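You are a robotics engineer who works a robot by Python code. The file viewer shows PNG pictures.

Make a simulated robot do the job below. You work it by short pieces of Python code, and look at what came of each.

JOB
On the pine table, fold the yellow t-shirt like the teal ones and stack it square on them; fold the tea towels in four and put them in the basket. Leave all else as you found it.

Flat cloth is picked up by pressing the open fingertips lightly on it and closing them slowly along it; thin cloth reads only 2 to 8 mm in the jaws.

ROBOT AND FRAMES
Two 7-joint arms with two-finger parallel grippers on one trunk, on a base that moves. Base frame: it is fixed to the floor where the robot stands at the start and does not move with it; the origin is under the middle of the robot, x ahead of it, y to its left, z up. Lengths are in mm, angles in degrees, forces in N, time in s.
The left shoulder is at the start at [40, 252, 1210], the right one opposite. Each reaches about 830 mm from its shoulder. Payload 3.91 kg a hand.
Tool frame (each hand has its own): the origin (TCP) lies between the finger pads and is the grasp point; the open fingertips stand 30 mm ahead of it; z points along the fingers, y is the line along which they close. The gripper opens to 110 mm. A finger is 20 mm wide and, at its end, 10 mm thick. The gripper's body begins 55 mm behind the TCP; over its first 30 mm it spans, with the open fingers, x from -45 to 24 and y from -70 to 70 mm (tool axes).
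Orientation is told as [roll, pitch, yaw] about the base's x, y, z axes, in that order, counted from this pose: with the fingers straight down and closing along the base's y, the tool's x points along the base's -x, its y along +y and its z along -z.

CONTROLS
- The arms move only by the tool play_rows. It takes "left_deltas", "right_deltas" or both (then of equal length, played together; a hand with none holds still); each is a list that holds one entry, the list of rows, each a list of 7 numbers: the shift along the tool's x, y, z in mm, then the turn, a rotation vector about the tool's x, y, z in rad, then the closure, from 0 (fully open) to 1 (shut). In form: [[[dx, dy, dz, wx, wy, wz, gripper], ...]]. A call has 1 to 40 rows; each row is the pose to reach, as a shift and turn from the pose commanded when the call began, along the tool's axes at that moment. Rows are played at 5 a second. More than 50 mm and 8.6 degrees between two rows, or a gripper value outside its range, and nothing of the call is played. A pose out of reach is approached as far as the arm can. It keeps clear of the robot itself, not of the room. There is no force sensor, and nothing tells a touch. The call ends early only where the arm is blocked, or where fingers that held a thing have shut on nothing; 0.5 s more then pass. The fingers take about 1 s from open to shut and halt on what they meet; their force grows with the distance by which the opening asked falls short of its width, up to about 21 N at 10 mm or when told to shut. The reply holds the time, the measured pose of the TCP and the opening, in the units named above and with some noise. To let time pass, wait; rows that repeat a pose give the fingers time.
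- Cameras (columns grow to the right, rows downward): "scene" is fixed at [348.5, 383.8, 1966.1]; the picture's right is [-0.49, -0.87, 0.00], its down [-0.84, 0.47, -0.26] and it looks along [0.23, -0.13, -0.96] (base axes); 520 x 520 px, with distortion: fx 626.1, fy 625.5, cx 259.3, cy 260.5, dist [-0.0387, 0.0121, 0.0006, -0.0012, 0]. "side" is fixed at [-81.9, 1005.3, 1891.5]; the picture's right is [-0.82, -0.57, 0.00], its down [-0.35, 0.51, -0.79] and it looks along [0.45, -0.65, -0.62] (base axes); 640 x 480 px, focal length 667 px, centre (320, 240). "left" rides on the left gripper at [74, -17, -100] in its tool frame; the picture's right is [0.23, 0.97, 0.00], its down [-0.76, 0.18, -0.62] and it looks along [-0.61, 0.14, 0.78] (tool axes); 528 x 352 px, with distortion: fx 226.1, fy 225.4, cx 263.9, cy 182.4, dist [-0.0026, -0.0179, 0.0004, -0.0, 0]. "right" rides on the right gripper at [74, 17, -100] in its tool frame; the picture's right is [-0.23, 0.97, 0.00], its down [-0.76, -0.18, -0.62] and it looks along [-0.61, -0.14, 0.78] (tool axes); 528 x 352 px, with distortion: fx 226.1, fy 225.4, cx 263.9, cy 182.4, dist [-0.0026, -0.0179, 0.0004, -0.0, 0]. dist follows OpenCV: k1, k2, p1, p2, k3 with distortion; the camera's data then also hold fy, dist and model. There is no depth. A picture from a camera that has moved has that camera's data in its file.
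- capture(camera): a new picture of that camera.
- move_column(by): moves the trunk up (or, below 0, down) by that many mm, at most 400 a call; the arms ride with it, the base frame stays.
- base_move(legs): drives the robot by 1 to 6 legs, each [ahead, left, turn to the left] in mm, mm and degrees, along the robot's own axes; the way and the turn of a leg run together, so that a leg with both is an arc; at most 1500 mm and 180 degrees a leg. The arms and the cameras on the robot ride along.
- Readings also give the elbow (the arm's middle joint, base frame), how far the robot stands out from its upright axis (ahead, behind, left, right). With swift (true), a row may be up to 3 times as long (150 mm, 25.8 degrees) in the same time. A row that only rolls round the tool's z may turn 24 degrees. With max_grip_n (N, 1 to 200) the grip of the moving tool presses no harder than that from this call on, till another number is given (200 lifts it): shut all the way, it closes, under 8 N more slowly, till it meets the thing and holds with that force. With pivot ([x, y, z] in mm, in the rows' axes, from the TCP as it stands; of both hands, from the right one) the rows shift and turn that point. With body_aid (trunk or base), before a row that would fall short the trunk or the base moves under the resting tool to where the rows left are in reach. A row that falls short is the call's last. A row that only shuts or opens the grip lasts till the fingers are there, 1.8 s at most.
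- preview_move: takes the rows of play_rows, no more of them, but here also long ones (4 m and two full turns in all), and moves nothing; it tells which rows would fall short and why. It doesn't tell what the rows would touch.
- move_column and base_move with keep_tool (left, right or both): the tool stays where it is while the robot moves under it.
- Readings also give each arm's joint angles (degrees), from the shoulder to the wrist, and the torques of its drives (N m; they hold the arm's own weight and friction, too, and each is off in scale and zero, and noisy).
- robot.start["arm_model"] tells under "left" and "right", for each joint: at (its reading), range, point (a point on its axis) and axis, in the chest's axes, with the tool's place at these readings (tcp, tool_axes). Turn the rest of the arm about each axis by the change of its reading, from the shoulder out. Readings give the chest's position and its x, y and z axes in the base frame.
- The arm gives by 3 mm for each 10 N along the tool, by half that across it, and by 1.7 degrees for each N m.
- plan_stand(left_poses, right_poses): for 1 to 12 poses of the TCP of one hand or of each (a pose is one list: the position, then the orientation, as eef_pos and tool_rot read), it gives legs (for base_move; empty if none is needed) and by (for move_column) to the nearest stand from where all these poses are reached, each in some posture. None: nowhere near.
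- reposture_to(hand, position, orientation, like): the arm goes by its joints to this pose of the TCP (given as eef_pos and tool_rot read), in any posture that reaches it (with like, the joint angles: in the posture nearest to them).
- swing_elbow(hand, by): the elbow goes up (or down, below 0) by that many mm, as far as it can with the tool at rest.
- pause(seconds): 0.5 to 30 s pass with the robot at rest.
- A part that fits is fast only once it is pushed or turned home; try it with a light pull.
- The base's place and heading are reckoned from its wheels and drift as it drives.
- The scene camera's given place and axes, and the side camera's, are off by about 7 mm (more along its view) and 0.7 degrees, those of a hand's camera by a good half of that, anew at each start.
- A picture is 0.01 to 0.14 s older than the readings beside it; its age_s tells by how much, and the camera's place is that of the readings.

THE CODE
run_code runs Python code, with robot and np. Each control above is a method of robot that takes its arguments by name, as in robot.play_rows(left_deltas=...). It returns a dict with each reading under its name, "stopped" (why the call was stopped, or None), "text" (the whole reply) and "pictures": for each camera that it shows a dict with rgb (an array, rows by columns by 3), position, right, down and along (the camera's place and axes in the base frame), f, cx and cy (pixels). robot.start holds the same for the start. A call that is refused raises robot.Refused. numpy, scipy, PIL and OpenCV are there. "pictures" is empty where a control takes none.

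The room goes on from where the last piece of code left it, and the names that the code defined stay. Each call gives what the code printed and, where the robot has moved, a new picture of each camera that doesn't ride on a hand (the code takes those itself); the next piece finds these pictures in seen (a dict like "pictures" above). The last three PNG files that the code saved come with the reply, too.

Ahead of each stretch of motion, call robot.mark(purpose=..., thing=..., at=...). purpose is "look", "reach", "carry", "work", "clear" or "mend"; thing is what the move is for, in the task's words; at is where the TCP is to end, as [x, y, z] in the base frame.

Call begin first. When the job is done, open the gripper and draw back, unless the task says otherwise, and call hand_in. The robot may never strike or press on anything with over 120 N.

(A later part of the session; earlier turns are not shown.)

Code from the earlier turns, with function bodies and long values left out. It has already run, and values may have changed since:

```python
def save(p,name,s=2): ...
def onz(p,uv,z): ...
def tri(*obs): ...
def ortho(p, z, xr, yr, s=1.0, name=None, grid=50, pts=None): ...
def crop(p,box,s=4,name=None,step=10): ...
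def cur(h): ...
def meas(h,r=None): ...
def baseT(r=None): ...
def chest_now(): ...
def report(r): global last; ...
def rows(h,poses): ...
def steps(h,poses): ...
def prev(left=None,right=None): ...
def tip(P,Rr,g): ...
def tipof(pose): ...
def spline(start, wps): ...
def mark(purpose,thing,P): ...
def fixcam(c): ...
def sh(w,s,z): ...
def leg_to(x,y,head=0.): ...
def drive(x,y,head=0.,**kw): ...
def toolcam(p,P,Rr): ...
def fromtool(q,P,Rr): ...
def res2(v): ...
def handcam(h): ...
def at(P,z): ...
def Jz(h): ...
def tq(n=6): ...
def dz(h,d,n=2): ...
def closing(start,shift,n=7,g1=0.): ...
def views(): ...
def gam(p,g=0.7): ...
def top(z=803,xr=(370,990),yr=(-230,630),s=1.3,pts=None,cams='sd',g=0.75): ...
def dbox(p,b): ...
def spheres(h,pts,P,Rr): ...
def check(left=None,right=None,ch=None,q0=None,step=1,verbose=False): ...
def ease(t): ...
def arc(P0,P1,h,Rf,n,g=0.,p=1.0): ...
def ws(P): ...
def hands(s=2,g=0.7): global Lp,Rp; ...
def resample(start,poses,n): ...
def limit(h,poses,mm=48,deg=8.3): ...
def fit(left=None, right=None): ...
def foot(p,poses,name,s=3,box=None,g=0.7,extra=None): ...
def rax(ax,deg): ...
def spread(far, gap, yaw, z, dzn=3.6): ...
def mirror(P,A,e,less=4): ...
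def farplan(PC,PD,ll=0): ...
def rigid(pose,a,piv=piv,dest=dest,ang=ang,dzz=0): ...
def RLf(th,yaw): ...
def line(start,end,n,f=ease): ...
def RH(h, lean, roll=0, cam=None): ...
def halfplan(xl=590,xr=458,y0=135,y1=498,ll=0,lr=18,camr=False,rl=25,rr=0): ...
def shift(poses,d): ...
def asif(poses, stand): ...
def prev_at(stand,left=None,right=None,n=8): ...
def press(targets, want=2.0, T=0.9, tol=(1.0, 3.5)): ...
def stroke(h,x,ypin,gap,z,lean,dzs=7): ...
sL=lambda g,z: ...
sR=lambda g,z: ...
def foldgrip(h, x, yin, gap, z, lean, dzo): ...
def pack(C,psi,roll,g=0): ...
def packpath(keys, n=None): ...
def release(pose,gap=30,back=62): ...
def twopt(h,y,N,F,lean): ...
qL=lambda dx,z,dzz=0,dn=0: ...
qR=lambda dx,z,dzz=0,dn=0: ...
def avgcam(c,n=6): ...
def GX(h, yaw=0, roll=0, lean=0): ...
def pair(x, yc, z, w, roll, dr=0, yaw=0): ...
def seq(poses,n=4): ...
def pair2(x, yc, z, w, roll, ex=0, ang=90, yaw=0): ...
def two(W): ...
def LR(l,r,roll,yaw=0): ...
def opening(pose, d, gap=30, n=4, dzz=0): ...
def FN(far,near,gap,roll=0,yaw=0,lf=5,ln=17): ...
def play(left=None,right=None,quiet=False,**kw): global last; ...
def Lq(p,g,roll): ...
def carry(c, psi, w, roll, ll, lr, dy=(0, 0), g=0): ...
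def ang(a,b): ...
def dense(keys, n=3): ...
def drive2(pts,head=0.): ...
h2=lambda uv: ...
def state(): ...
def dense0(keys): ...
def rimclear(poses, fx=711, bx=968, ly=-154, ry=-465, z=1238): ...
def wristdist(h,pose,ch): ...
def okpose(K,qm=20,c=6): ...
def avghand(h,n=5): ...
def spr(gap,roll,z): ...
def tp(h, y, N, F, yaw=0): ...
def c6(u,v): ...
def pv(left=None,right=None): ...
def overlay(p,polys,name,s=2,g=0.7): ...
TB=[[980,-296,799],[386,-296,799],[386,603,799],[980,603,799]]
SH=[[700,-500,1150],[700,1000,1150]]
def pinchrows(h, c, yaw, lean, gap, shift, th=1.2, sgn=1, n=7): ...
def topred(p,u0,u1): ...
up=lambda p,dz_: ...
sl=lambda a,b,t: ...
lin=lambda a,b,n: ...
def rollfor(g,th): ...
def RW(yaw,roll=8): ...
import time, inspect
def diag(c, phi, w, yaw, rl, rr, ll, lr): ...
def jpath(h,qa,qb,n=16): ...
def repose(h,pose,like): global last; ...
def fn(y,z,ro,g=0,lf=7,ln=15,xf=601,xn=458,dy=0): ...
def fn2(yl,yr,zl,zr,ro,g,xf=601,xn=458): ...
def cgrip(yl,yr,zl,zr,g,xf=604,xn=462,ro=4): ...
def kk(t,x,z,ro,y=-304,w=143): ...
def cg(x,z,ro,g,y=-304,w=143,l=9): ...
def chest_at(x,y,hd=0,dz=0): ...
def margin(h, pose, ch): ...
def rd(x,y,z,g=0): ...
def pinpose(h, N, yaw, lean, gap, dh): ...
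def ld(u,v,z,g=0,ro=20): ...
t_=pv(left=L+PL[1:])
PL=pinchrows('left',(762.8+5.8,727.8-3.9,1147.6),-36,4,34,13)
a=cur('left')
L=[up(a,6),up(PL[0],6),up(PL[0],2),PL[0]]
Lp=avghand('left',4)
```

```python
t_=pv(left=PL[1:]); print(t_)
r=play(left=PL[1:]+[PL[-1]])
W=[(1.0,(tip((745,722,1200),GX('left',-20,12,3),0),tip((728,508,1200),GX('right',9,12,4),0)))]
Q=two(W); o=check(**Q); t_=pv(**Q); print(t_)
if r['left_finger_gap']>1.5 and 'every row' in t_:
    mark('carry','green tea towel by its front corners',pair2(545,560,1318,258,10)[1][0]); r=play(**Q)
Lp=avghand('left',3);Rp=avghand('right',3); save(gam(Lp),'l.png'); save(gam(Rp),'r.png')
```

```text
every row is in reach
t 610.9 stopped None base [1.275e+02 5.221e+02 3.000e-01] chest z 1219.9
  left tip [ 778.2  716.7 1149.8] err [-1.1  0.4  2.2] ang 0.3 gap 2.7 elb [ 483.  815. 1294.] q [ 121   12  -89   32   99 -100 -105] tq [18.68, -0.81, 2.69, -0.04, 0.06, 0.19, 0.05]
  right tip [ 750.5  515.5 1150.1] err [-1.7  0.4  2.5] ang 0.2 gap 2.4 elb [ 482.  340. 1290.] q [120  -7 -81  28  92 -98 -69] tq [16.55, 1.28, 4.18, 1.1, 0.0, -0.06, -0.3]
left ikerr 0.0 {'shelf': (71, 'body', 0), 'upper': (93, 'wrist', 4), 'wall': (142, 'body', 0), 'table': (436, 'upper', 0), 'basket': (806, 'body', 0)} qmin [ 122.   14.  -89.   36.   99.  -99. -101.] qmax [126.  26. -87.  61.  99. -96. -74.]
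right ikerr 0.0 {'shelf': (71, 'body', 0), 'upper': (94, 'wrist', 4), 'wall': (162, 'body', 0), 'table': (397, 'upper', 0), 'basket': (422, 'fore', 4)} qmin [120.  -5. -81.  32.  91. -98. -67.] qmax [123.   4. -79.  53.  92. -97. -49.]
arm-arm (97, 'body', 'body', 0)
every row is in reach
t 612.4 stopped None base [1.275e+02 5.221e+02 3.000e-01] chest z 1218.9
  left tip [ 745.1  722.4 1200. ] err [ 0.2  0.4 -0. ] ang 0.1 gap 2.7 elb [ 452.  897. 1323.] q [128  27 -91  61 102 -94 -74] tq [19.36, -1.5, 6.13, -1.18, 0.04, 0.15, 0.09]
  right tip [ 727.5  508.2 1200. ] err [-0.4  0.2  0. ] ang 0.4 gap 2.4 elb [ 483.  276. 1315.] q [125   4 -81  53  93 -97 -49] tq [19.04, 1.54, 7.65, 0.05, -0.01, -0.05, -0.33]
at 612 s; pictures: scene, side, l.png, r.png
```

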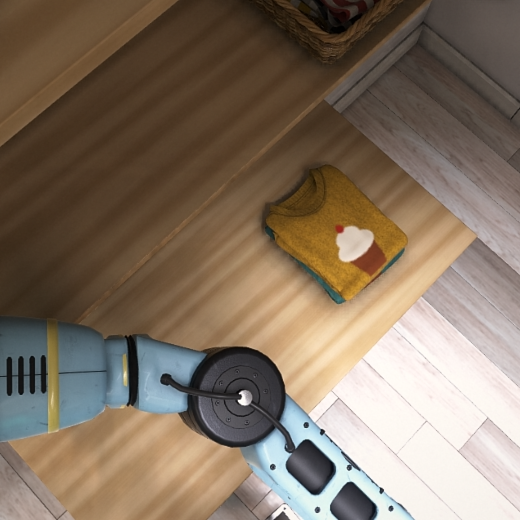

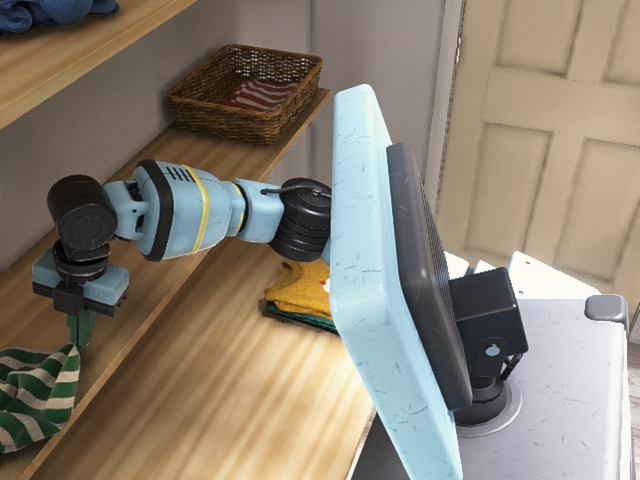

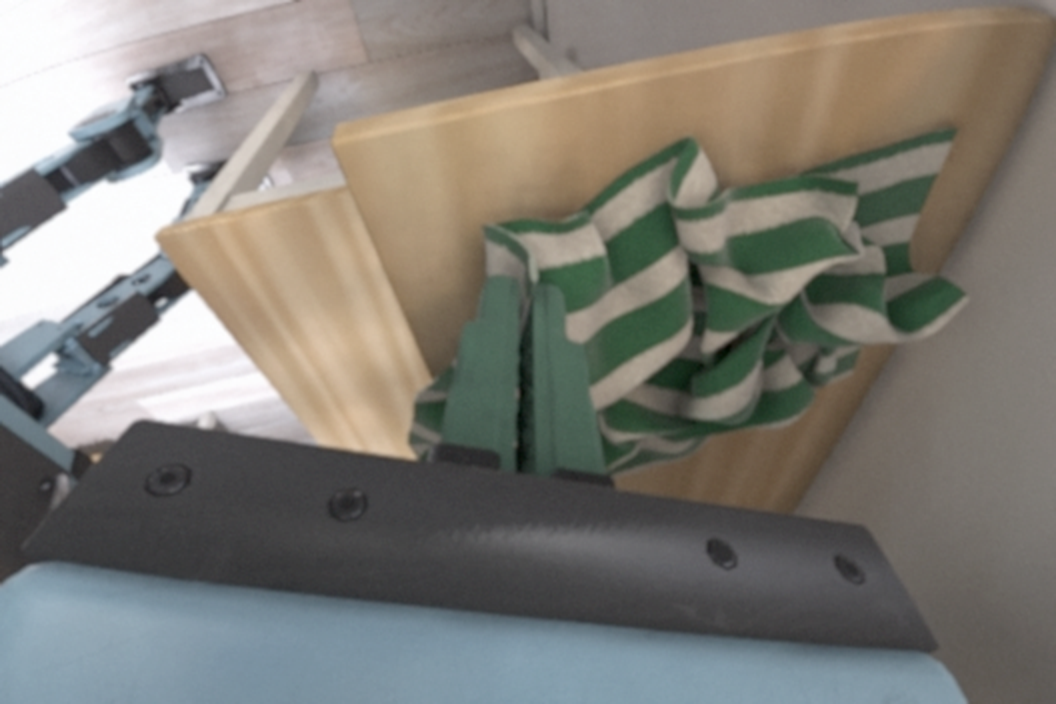

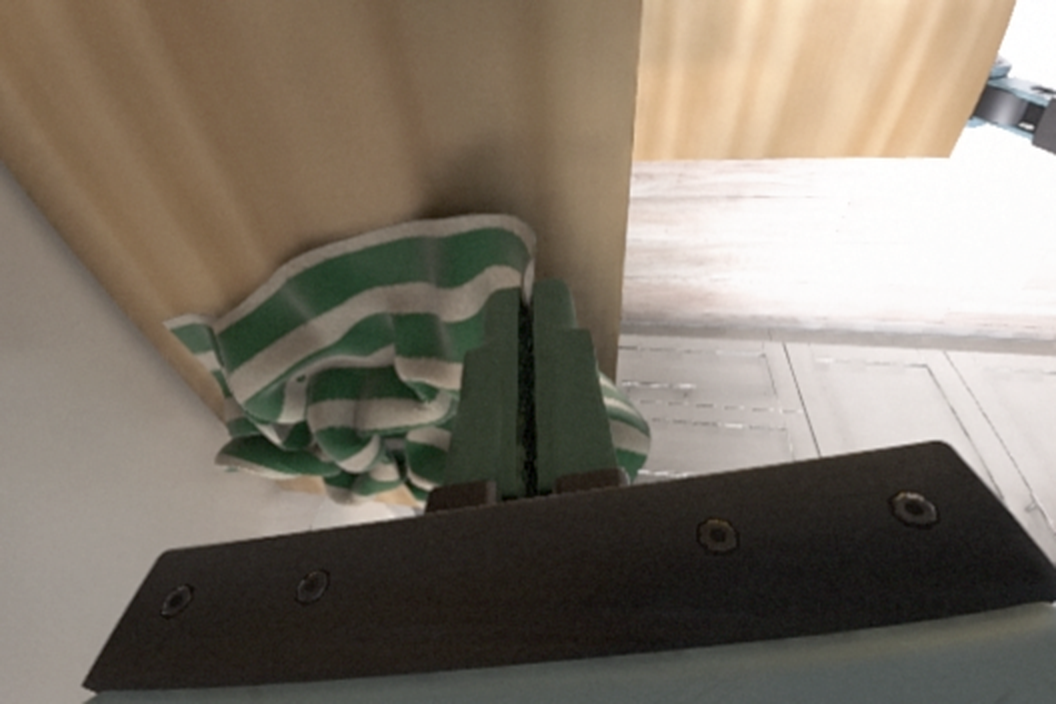

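```python
W=[(1.2,pair2(660,605,1275,236,12)),(1.6,pair2(545,565,1318,258,10))]
Q=two(W); o=check(**Q); t_=pv(**Q); print(t_)
if 'every row' in t_: r=play(**Q)
Lp=avghand('left',2);Rp=avghand('right',2); save(gam(Lp),'l.png'); save(gam(Rp),'r.png')
```

```text
left ikerr 0.0 {'shelf': (117, 'body', 0), 'upper': (53, 'wrist', 4), 'wall': (186, 'body', 0), 'table': (442, 'upper', 13), 'basket': (825, 'body', 0)} qmin [ 129.   27.  -91.   63.  102. -108.  -72.] qmax [148.  35. -86.  95. 118. -94. -25.]
right ikerr 0.0 {'shelf': (121, 'body', 0), 'upper': (55, 'wrist', 4), 'wall': (200, 'body', 0), 'table': (404, 'upper', 0), 'basket': (380, 'fore', 13)} qmin [ 125.    5.  -81.   54.   93. -114.  -47.] qmax [138.  22. -72.  89. 111. -97. -14.]
arm-arm (124, 'body', 'body', 0)
every row is in reach
t 616.2 stopped None base [1.275e+02 5.220e+02 3.000e-01] chest z 1219.7
  left tip [ 545.1  694.  1318.7] err [0.2 0.1 0.8] ang 0.3 gap 2.7 elb [ 380.  942. 1403.] q [ 148   35  -86   94  118 -108  -26] tq [13.68, -2.38, 5.48, -3.54, -0.13, 0.0, 0.1]
  right tip [ 545.3  436.3 1317.6] err [ 0.3  0.2 -0.3] ang 0.3 gap 2.4 elb [ 410.  168. 1417.] q [ 147   23  -85   89  118 -106  -18] tq [13.14, 0.24, 7.52, -3.02, -0.16, -0.13, -0.27]
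at 616 s; pictures: scene, side, l.png, r.png
```

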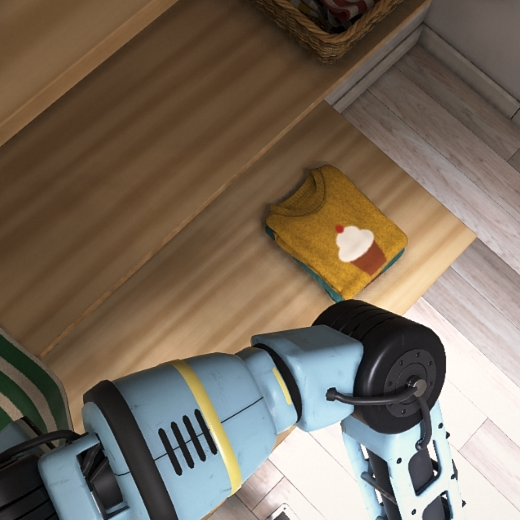

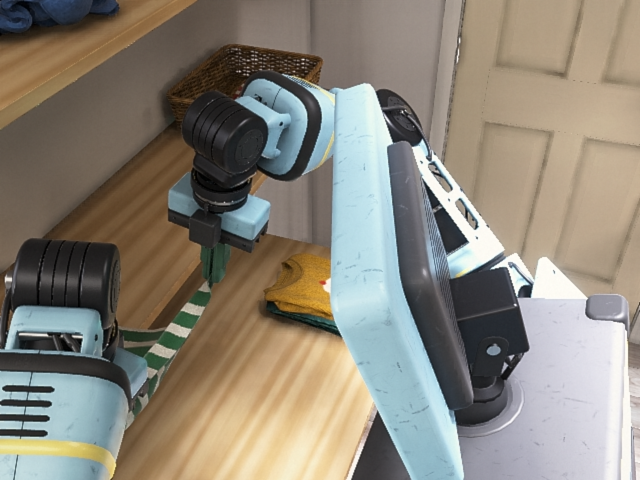

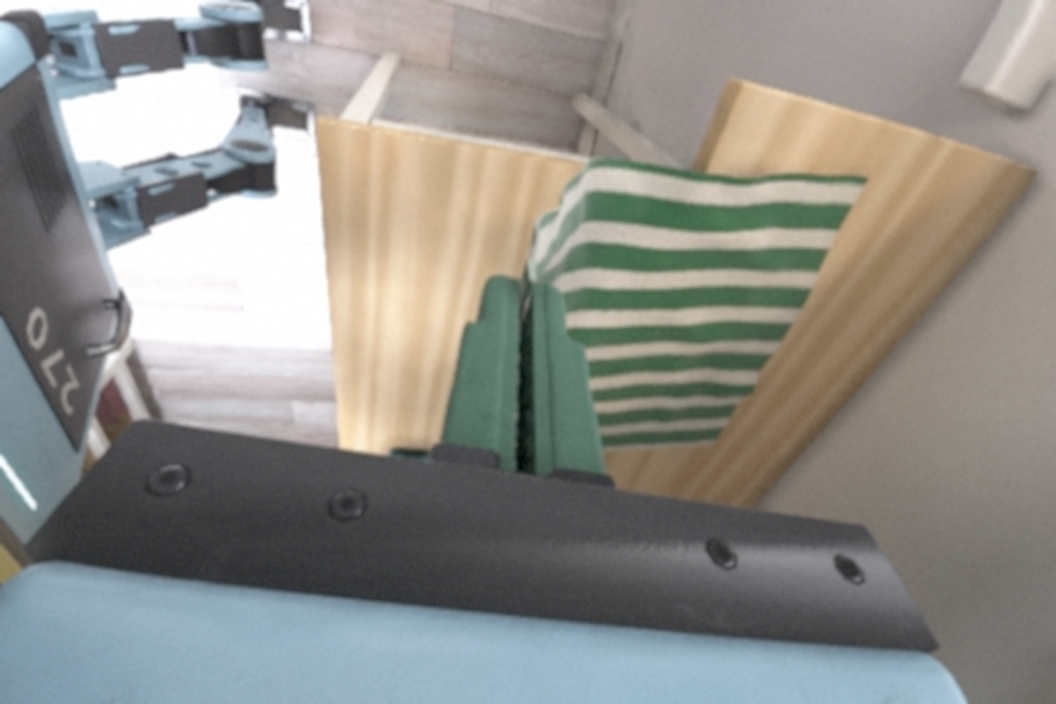

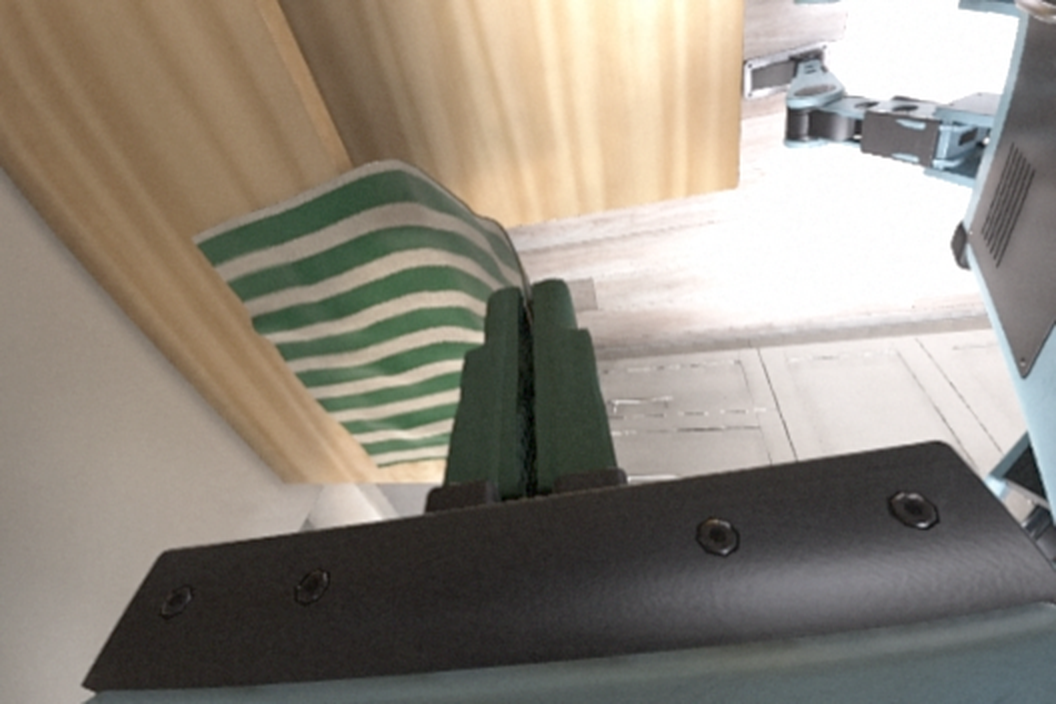

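```python
r=drive2([(79,343)],0)
Lp=avghand('left',2);Rp=avghand('right',2); overlay(Lp,[SH,TB],'l.png'); overlay(Rp,[SH,TB],'r.png'); print(state())
```

```text
[[ -49.  -178.9   -0.3]]
t 619.0 stopped None base [8.200e+01 3.492e+02 2.000e-01] chest z 1219.7
  left tip [ 498.2  522.2 1318.8] err [0. 0. 0.] ang 0.0 gap 2.7 elb [ 334.  771. 1403.] q [ 148   35  -86   94  118 -108  -26] tq [13.29, -2.19, 5.26, -3.39, -0.21, 0.03, 0.13]
  right tip [ 499.2  264.9 1317.8] err [0. 0. 0.] ang 0.0 gap 2.4 elb [ 363.   -3. 1417.] q [ 147   23  -85   89  118 -106  -18] tq [12.92, 1.06, 7.68, -2.68, -0.16, -0.04, -0.27]
(array([ 498.69606049,  393.57218322, 1318.34235417]), np.float64(90.23574392440925), np.float64(257.3010432155356))
at 621 s; pictures: scene, side, l.png, r.png
```

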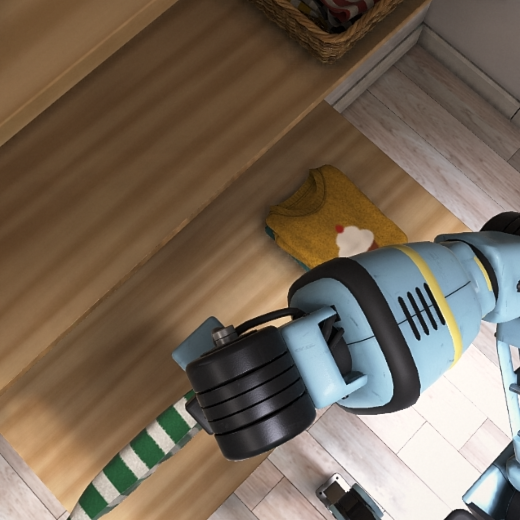

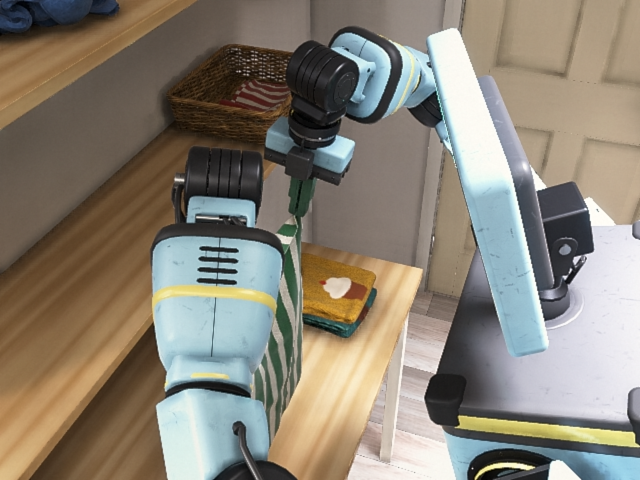

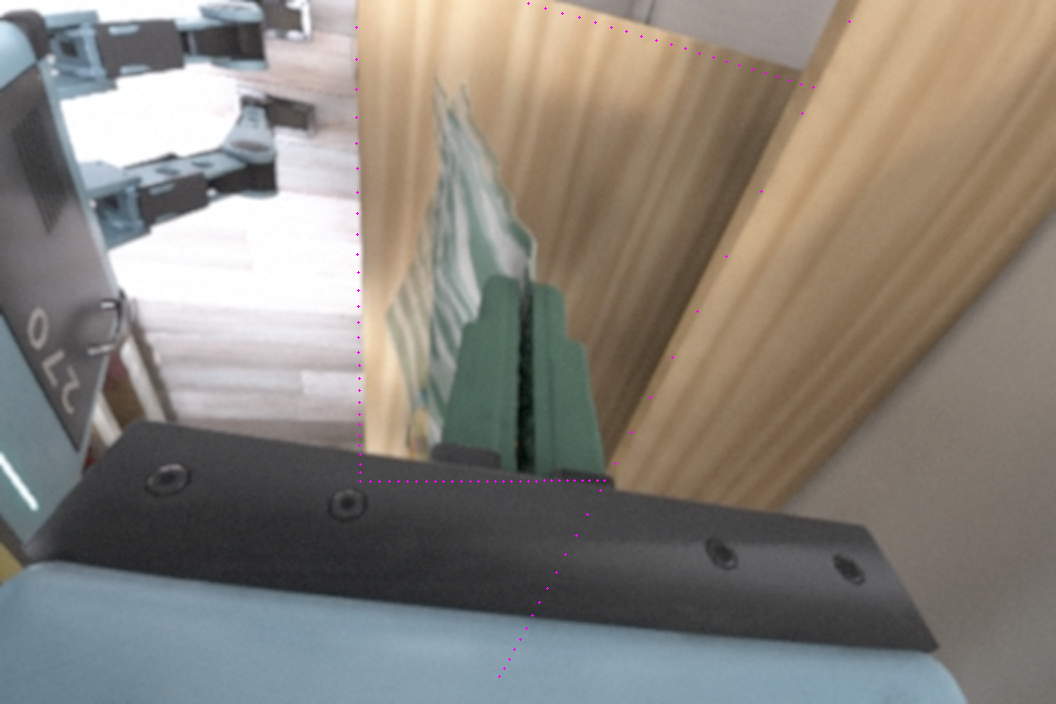

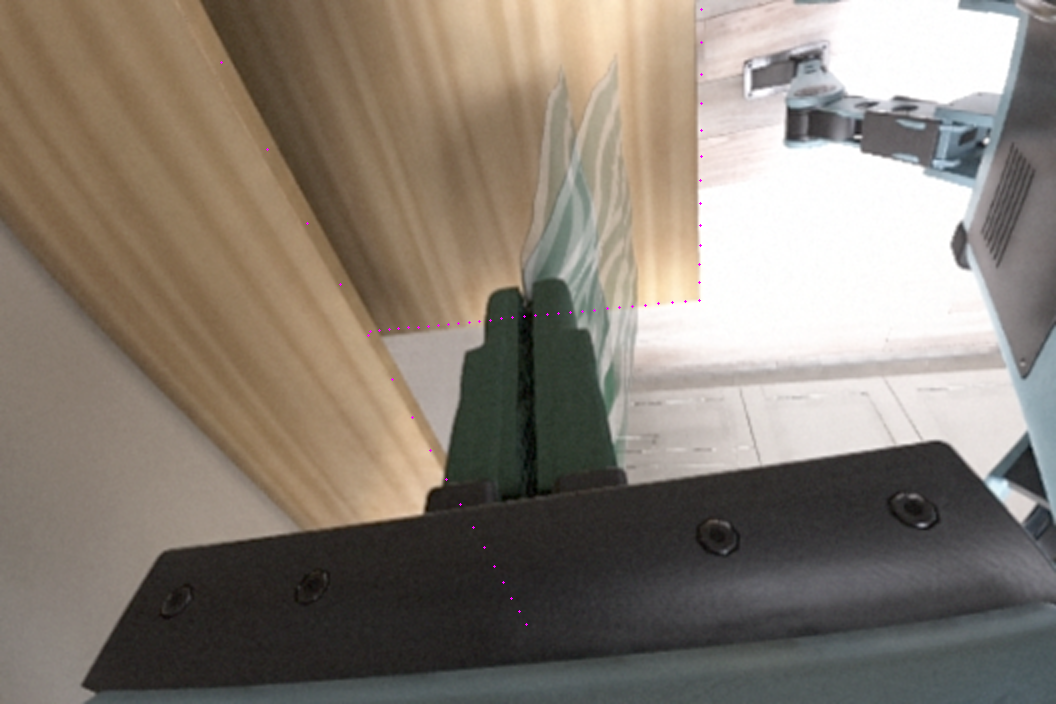

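```python
time.sleep(1.5)
S=avgcam('side',3); Lp=avghand('left',3); Rp=avghand('right',3)
crop(gam(Lp),(190,20,290,240),4,'a.png'); crop(gam(Rp),(240,20,340,240),4,'b.png'); crop(gam(S),(240,180,330,470),3,'c.png')
```

```text
at 623 s; pictures: a.png, b.png, c.png
```

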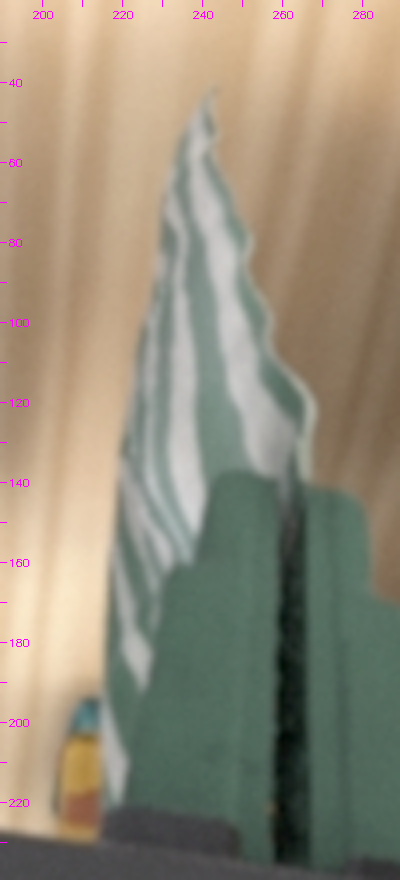

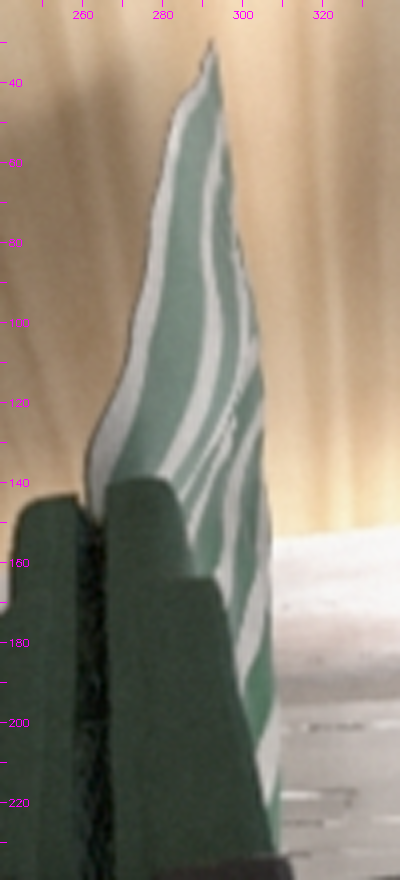

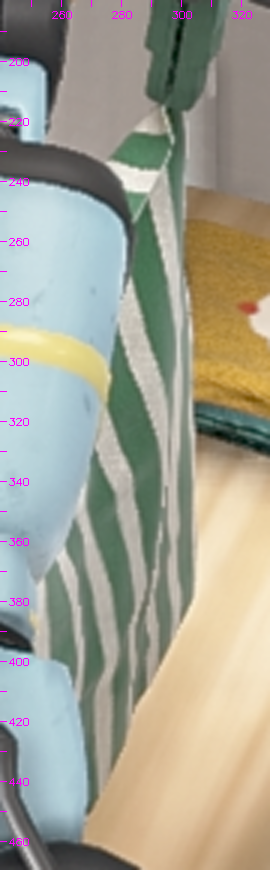

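```python
print('right bottom',tri((Rp,(292,30)),(S,(304,380))))
for z in(900,915,930,945): print(z,onz(Lp,(243,42),z).round(),onz(Rp,(292,30),z).round(),onz(S,(304,380),z).round(),onz(S,(268,457),z).round())
C=avgcam('scene',3); crop(gam(C),(50,360,230,520),5,'a.png'); crop(gam(S),(260,195,320,300),9,'b.png')
```

```text
right bottom (array([501.9, 239.8, 926.6]), [3.9, 3.9])
900 [526. 527. 900.] [508. 243. 900.] [506. 218. 900.] [504. 395. 900.]
915 [524. 529. 915.] [507. 242. 915.] [502. 230. 915.] [500. 404. 915.]
930 [522. 531. 930.] [505. 240. 930.] [497. 242. 930.] [495. 413. 930.]
945 [520. 533. 945.] [504. 239. 945.] [492. 253. 945.] [490. 422. 945.]
at 623 s; pictures: a.png, b.png
```

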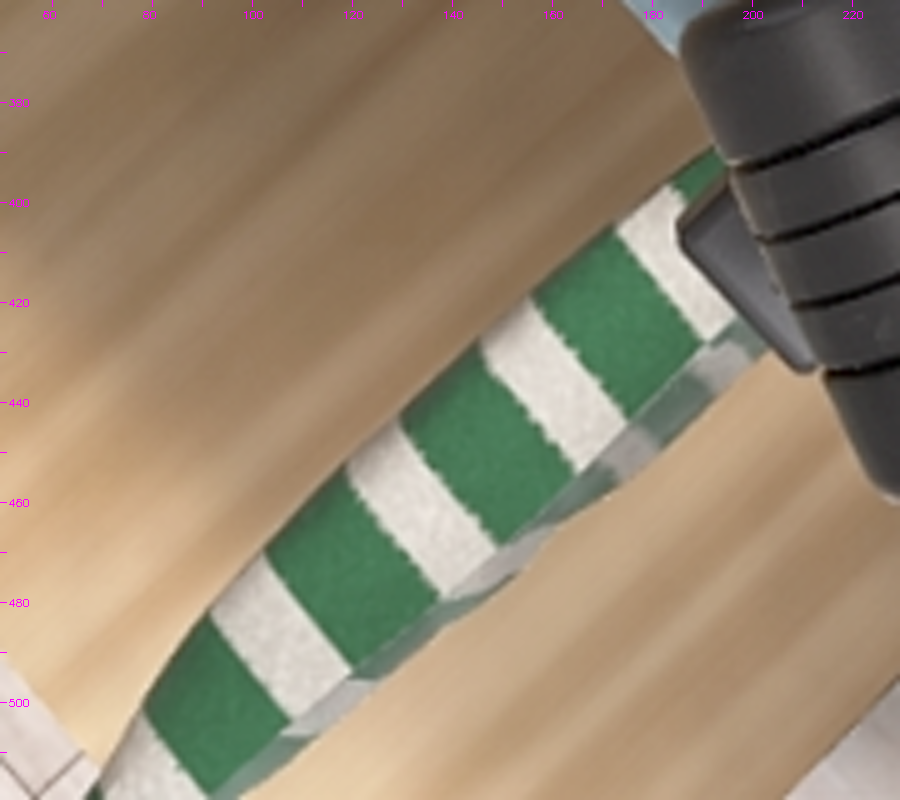

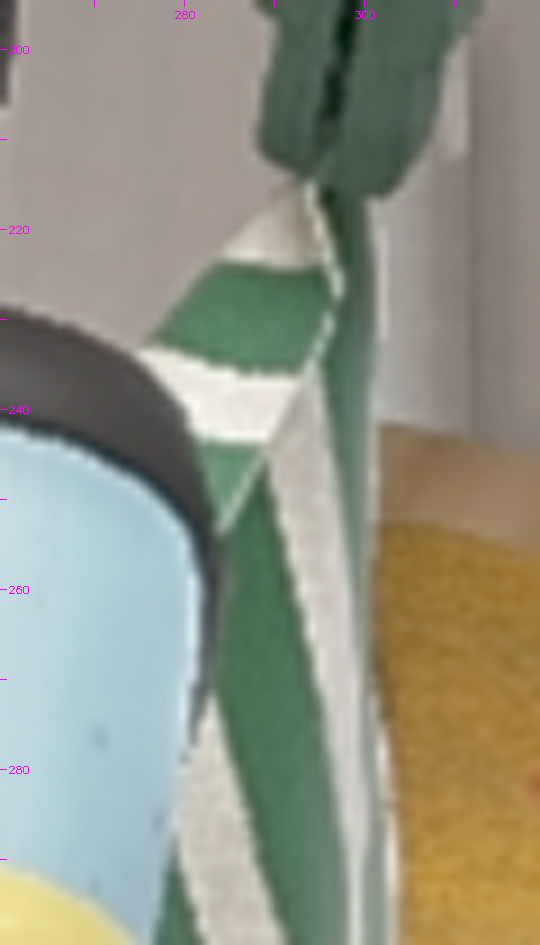

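```python
yc=386
W=[(1.8,pair2(406,yc,1230,264,8,0)),(0.8,pair2(440,yc,1183,265,10,0)),(2.0,pair2(622,yc,998,265,28,0))]
Q=two(W); o=check(**Q); t_=pv(**Q); print(t_,len(Q['left']))
if 'every row' in t_:
    mark('work','green tea towel: lay the lower half',Q['right'][-1][0])
    r=play(**Q)
C=avgcam('scene',4); ortho(gam(C),800,(380,700),(180,570),2.5,'c.png'); hands()
```

```text
left ikerr 0.0 {'shelf': (54, 'body', 22), 'upper': (181, 'body', 0), 'wall': (336, 'body', 22), 'table': (240, 'body', 22), 'basket': (626, 'body', 22)} qmin [ 118.   35. -107.   95.   66. -108.  -25.] qmax [148.  44. -85. 125. 123. -70.  -8.]
right ikerr 0.0 {'shelf': (54, 'body', 22), 'upper': (180, 'body', 0), 'wall': (336, 'body', 22), 'table': (240, 'body', 22), 'basket': (243, 'fore', 22)} qmin [ 120.   24. -108.   90.   68. -106.  -18.] qmax [147.  32. -84. 120. 123. -71.   0.]
arm-arm (149, 'wrist', 'wrist', 0)
every row is in reach 23
t 627.8 stopped None base [8.200e+01 3.491e+02 2.000e-01] chest z 1219.8
  left tip [621.9 518.5 997.9] err [-0.1  0.  -0.1] ang 0.1 gap 2.4 elb [ 388.  791. 1257.] q [ 118   39 -107  111   66  -70  -12] tq [16.77, 0.08, 7.58, -0.52, -0.4, 0.02, 0.09]
  right tip [621.9 254.3 998. ] err [-0.   0.7  0. ] ang 0.3 gap 2.4 elb [ 422.  -30. 1266.] q [ 119   28 -108  107   68  -71   -5] tq [16.72, 0.93, 9.65, -0.23, -0.4, -0.28, -0.31]
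at 628 s; pictures: scene, side, c.png, l.png, r.png
```

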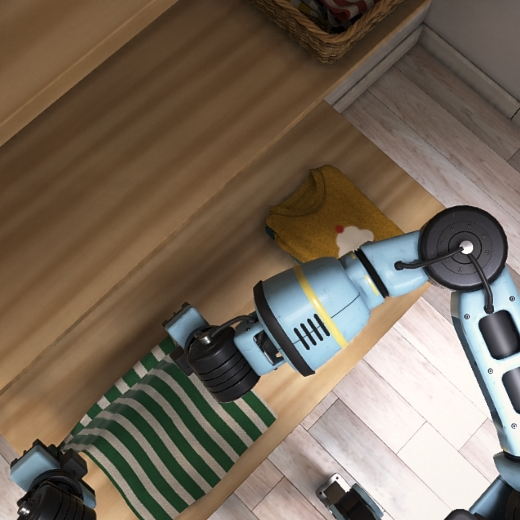

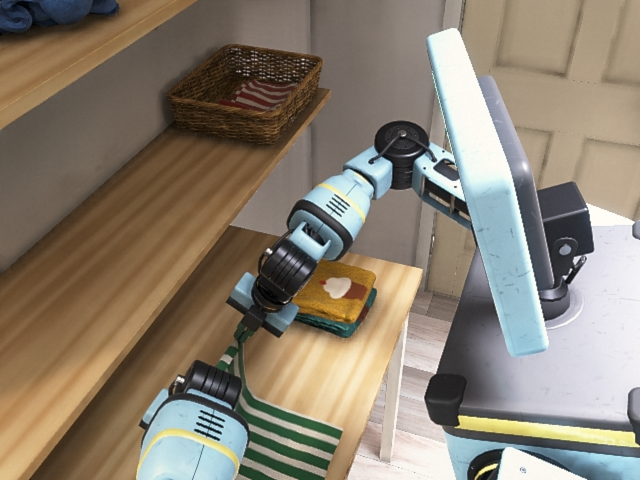

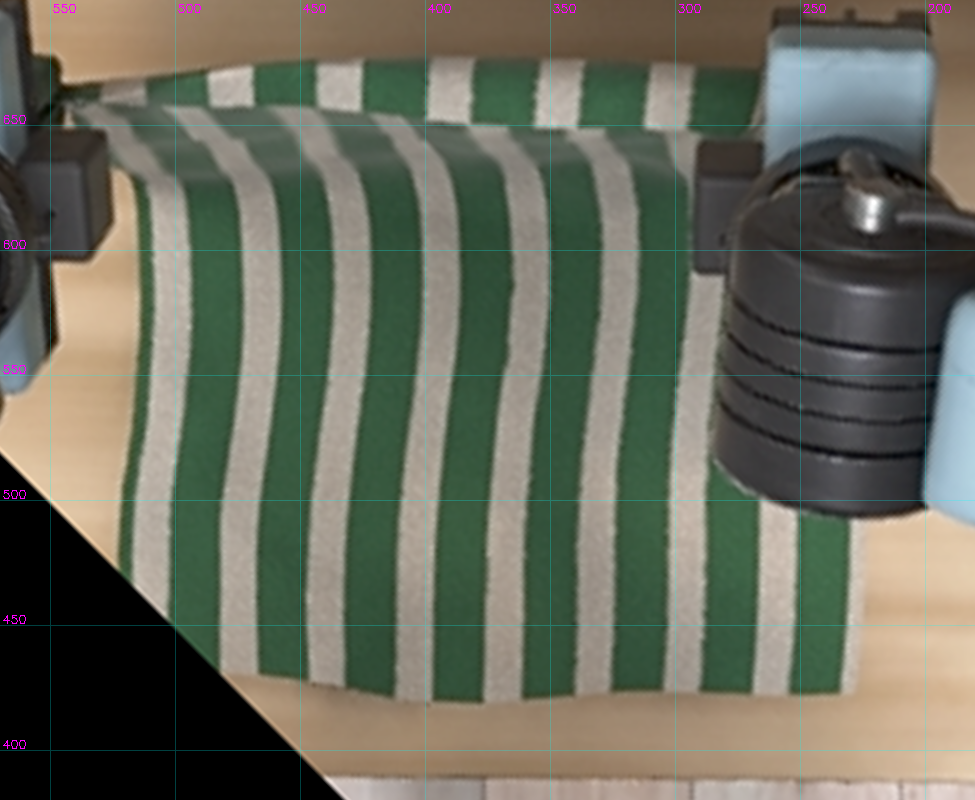

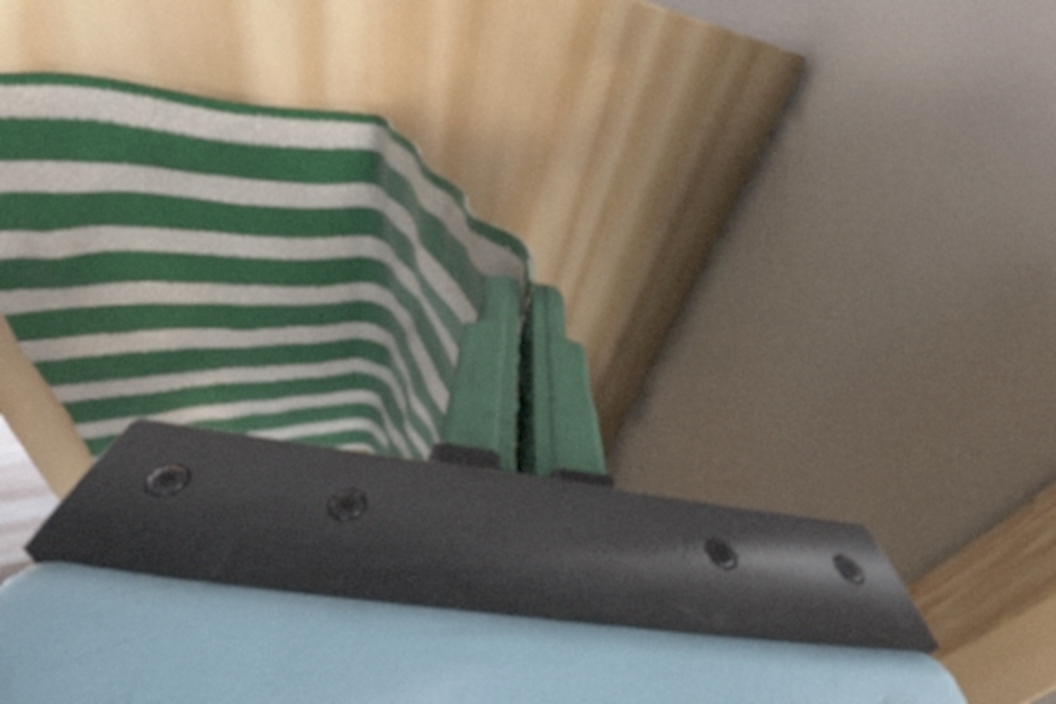

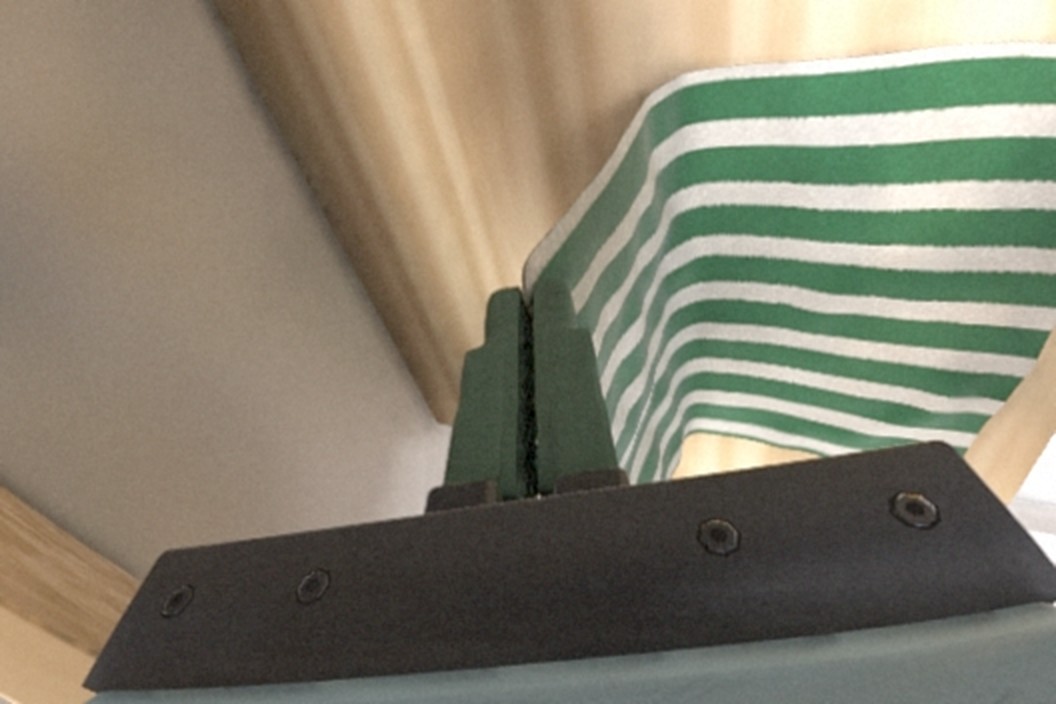

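```python
Lp=avghand('left',3);Rp=avghand('right',3)
print([onz(Lp,h2(u),801).round() for u in[(35,73),(215,98),(375,116)]],[onz(Rp,h2(u),801).round() for u in[(1030,42),(850,58),(690,72)]])
W=[(0.8,LR((595,506,965),(590,241,963),22)),(0.8,LR((537,505,905),(528,240,905),14)),(0.8,LR((494,506,855),(484,241,855),9))]
Q=two(W); t_=pv(**Q); print(t_)
if 'every row' in t_:
    mark('work','green tea towel: first fold',tip((443,241,803),GX('right',0,6),0)[0])
    r=play(**Q)
Lp=avghand('left',3);Rp=avghand('right',3)
ortho(gam(Lp),801,(400,560),(440,570),5,'a.png',grid=10); ortho(gam(Rp),801,(400,560),(180,310),5,'b.png',grid=10)
C=avgcam('scene',4); ortho(gam(C),800,(380,700),(180,570),2.5,'c.png')
```

```text
[array([467., 531., 801.]), array([539., 525., 801.]), array([621., 525., 801.])] [array([468., 229., 801.]), array([539., 230., 801.]), array([615., 226., 801.])]
every row is in reach
t 631.1 stopped None base [8.200e+01 3.491e+02 2.000e-01] chest z 1219.2
  left tip [494.5 505.9 854.9] err [ 0.5 -0.  -0.1] ang 0.2 gap 2.7 elb [ 395.  785. 1189.] q [ 105   37 -113  117   66  -68   -4] tq [14.59, -0.06, 6.08, 1.54, -0.19, -0.12, 0.14]
  right tip [483.8 241.3 855. ] err [-0.3  0.4 -0. ] ang 0.2 gap 2.4 elb [ 422.  -41. 1195.] q [ 106   30 -115  117   67  -68    4] tq [14.76, 0.5, 8.52, 1.94, 0.0, -0.4, -0.34]
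at 631 s; pictures: scene, side, a.png, b.png, c.png
```

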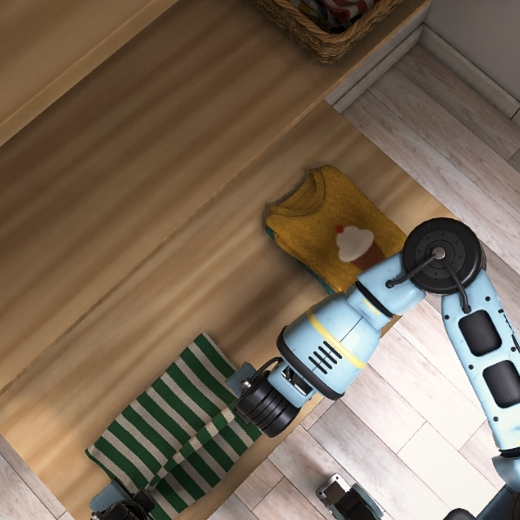

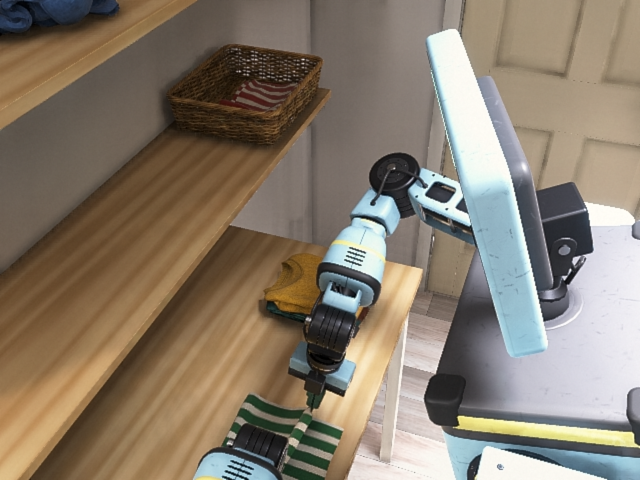

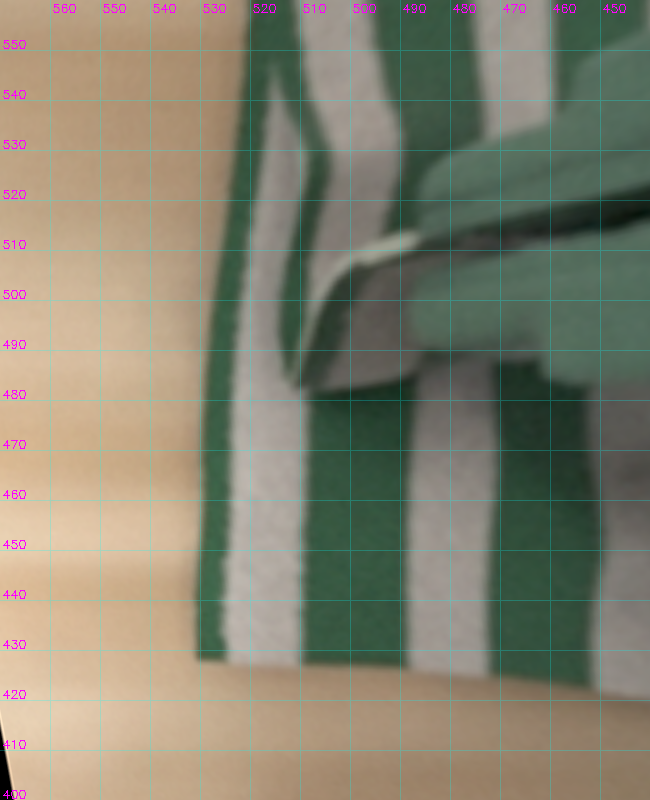

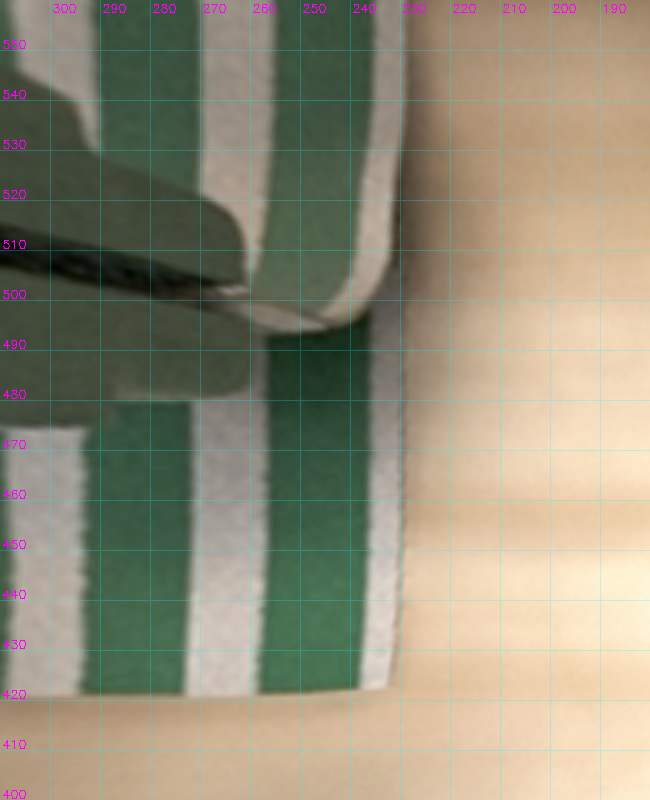

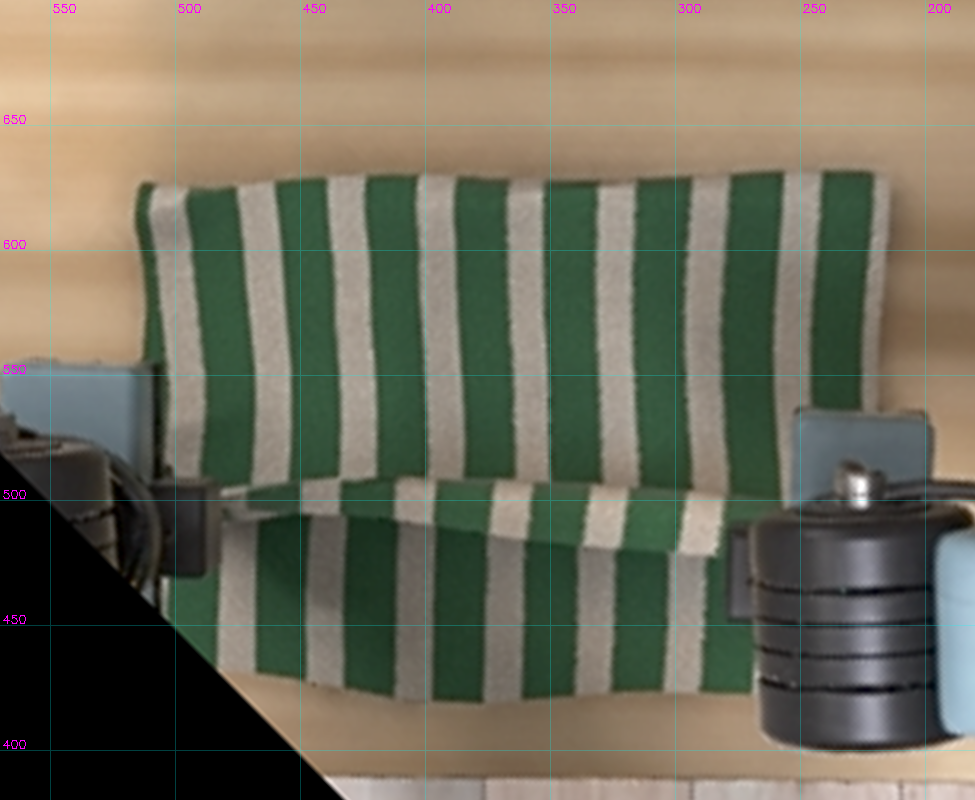

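```python
E=LR((452,511,805),(447,245,804.5),6)
Q=two([(0.6,LR((464,509,825),(458,243,824),7)),(0.6,E)]); r=play(**Q)
Lp=avghand('left',3);Rp=avghand('right',3)
crop(gam(Lp),(170,80,370,230),5,'a.png'); crop(gam(Rp),(160,80,360,230),5,'b.png')
C=avgcam('scene',4); ortho(gam(C),800,(380,700),(180,570),2.5,'c.png')
```

```text
t 633.5 stopped None base [8.200e+01 3.491e+02 2.000e-01] chest z 1219.2
  left tip [453.4 511.5 804.9] err [ 1.2  0.6 -0.1] ang 0.5 gap 2.4 elb [ 388.  788. 1156.] q [  98   38 -116  119   60  -66    0] tq [14.19, 1.66, 5.22, 2.34, -0.15, -0.23, 0.07]
  right tip [446.9 245.8 804.3] err [-0.1  0.9 -0.2] ang 0.2 gap 2.4 elb [ 422.  -31. 1158.] q [ 100   28 -118  116   62  -67    8] tq [13.82, 1.39, 7.6, 2.71, -0.02, -0.47, -0.3]
at 634 s; pictures: scene, side, a.png, b.png, c.png
```

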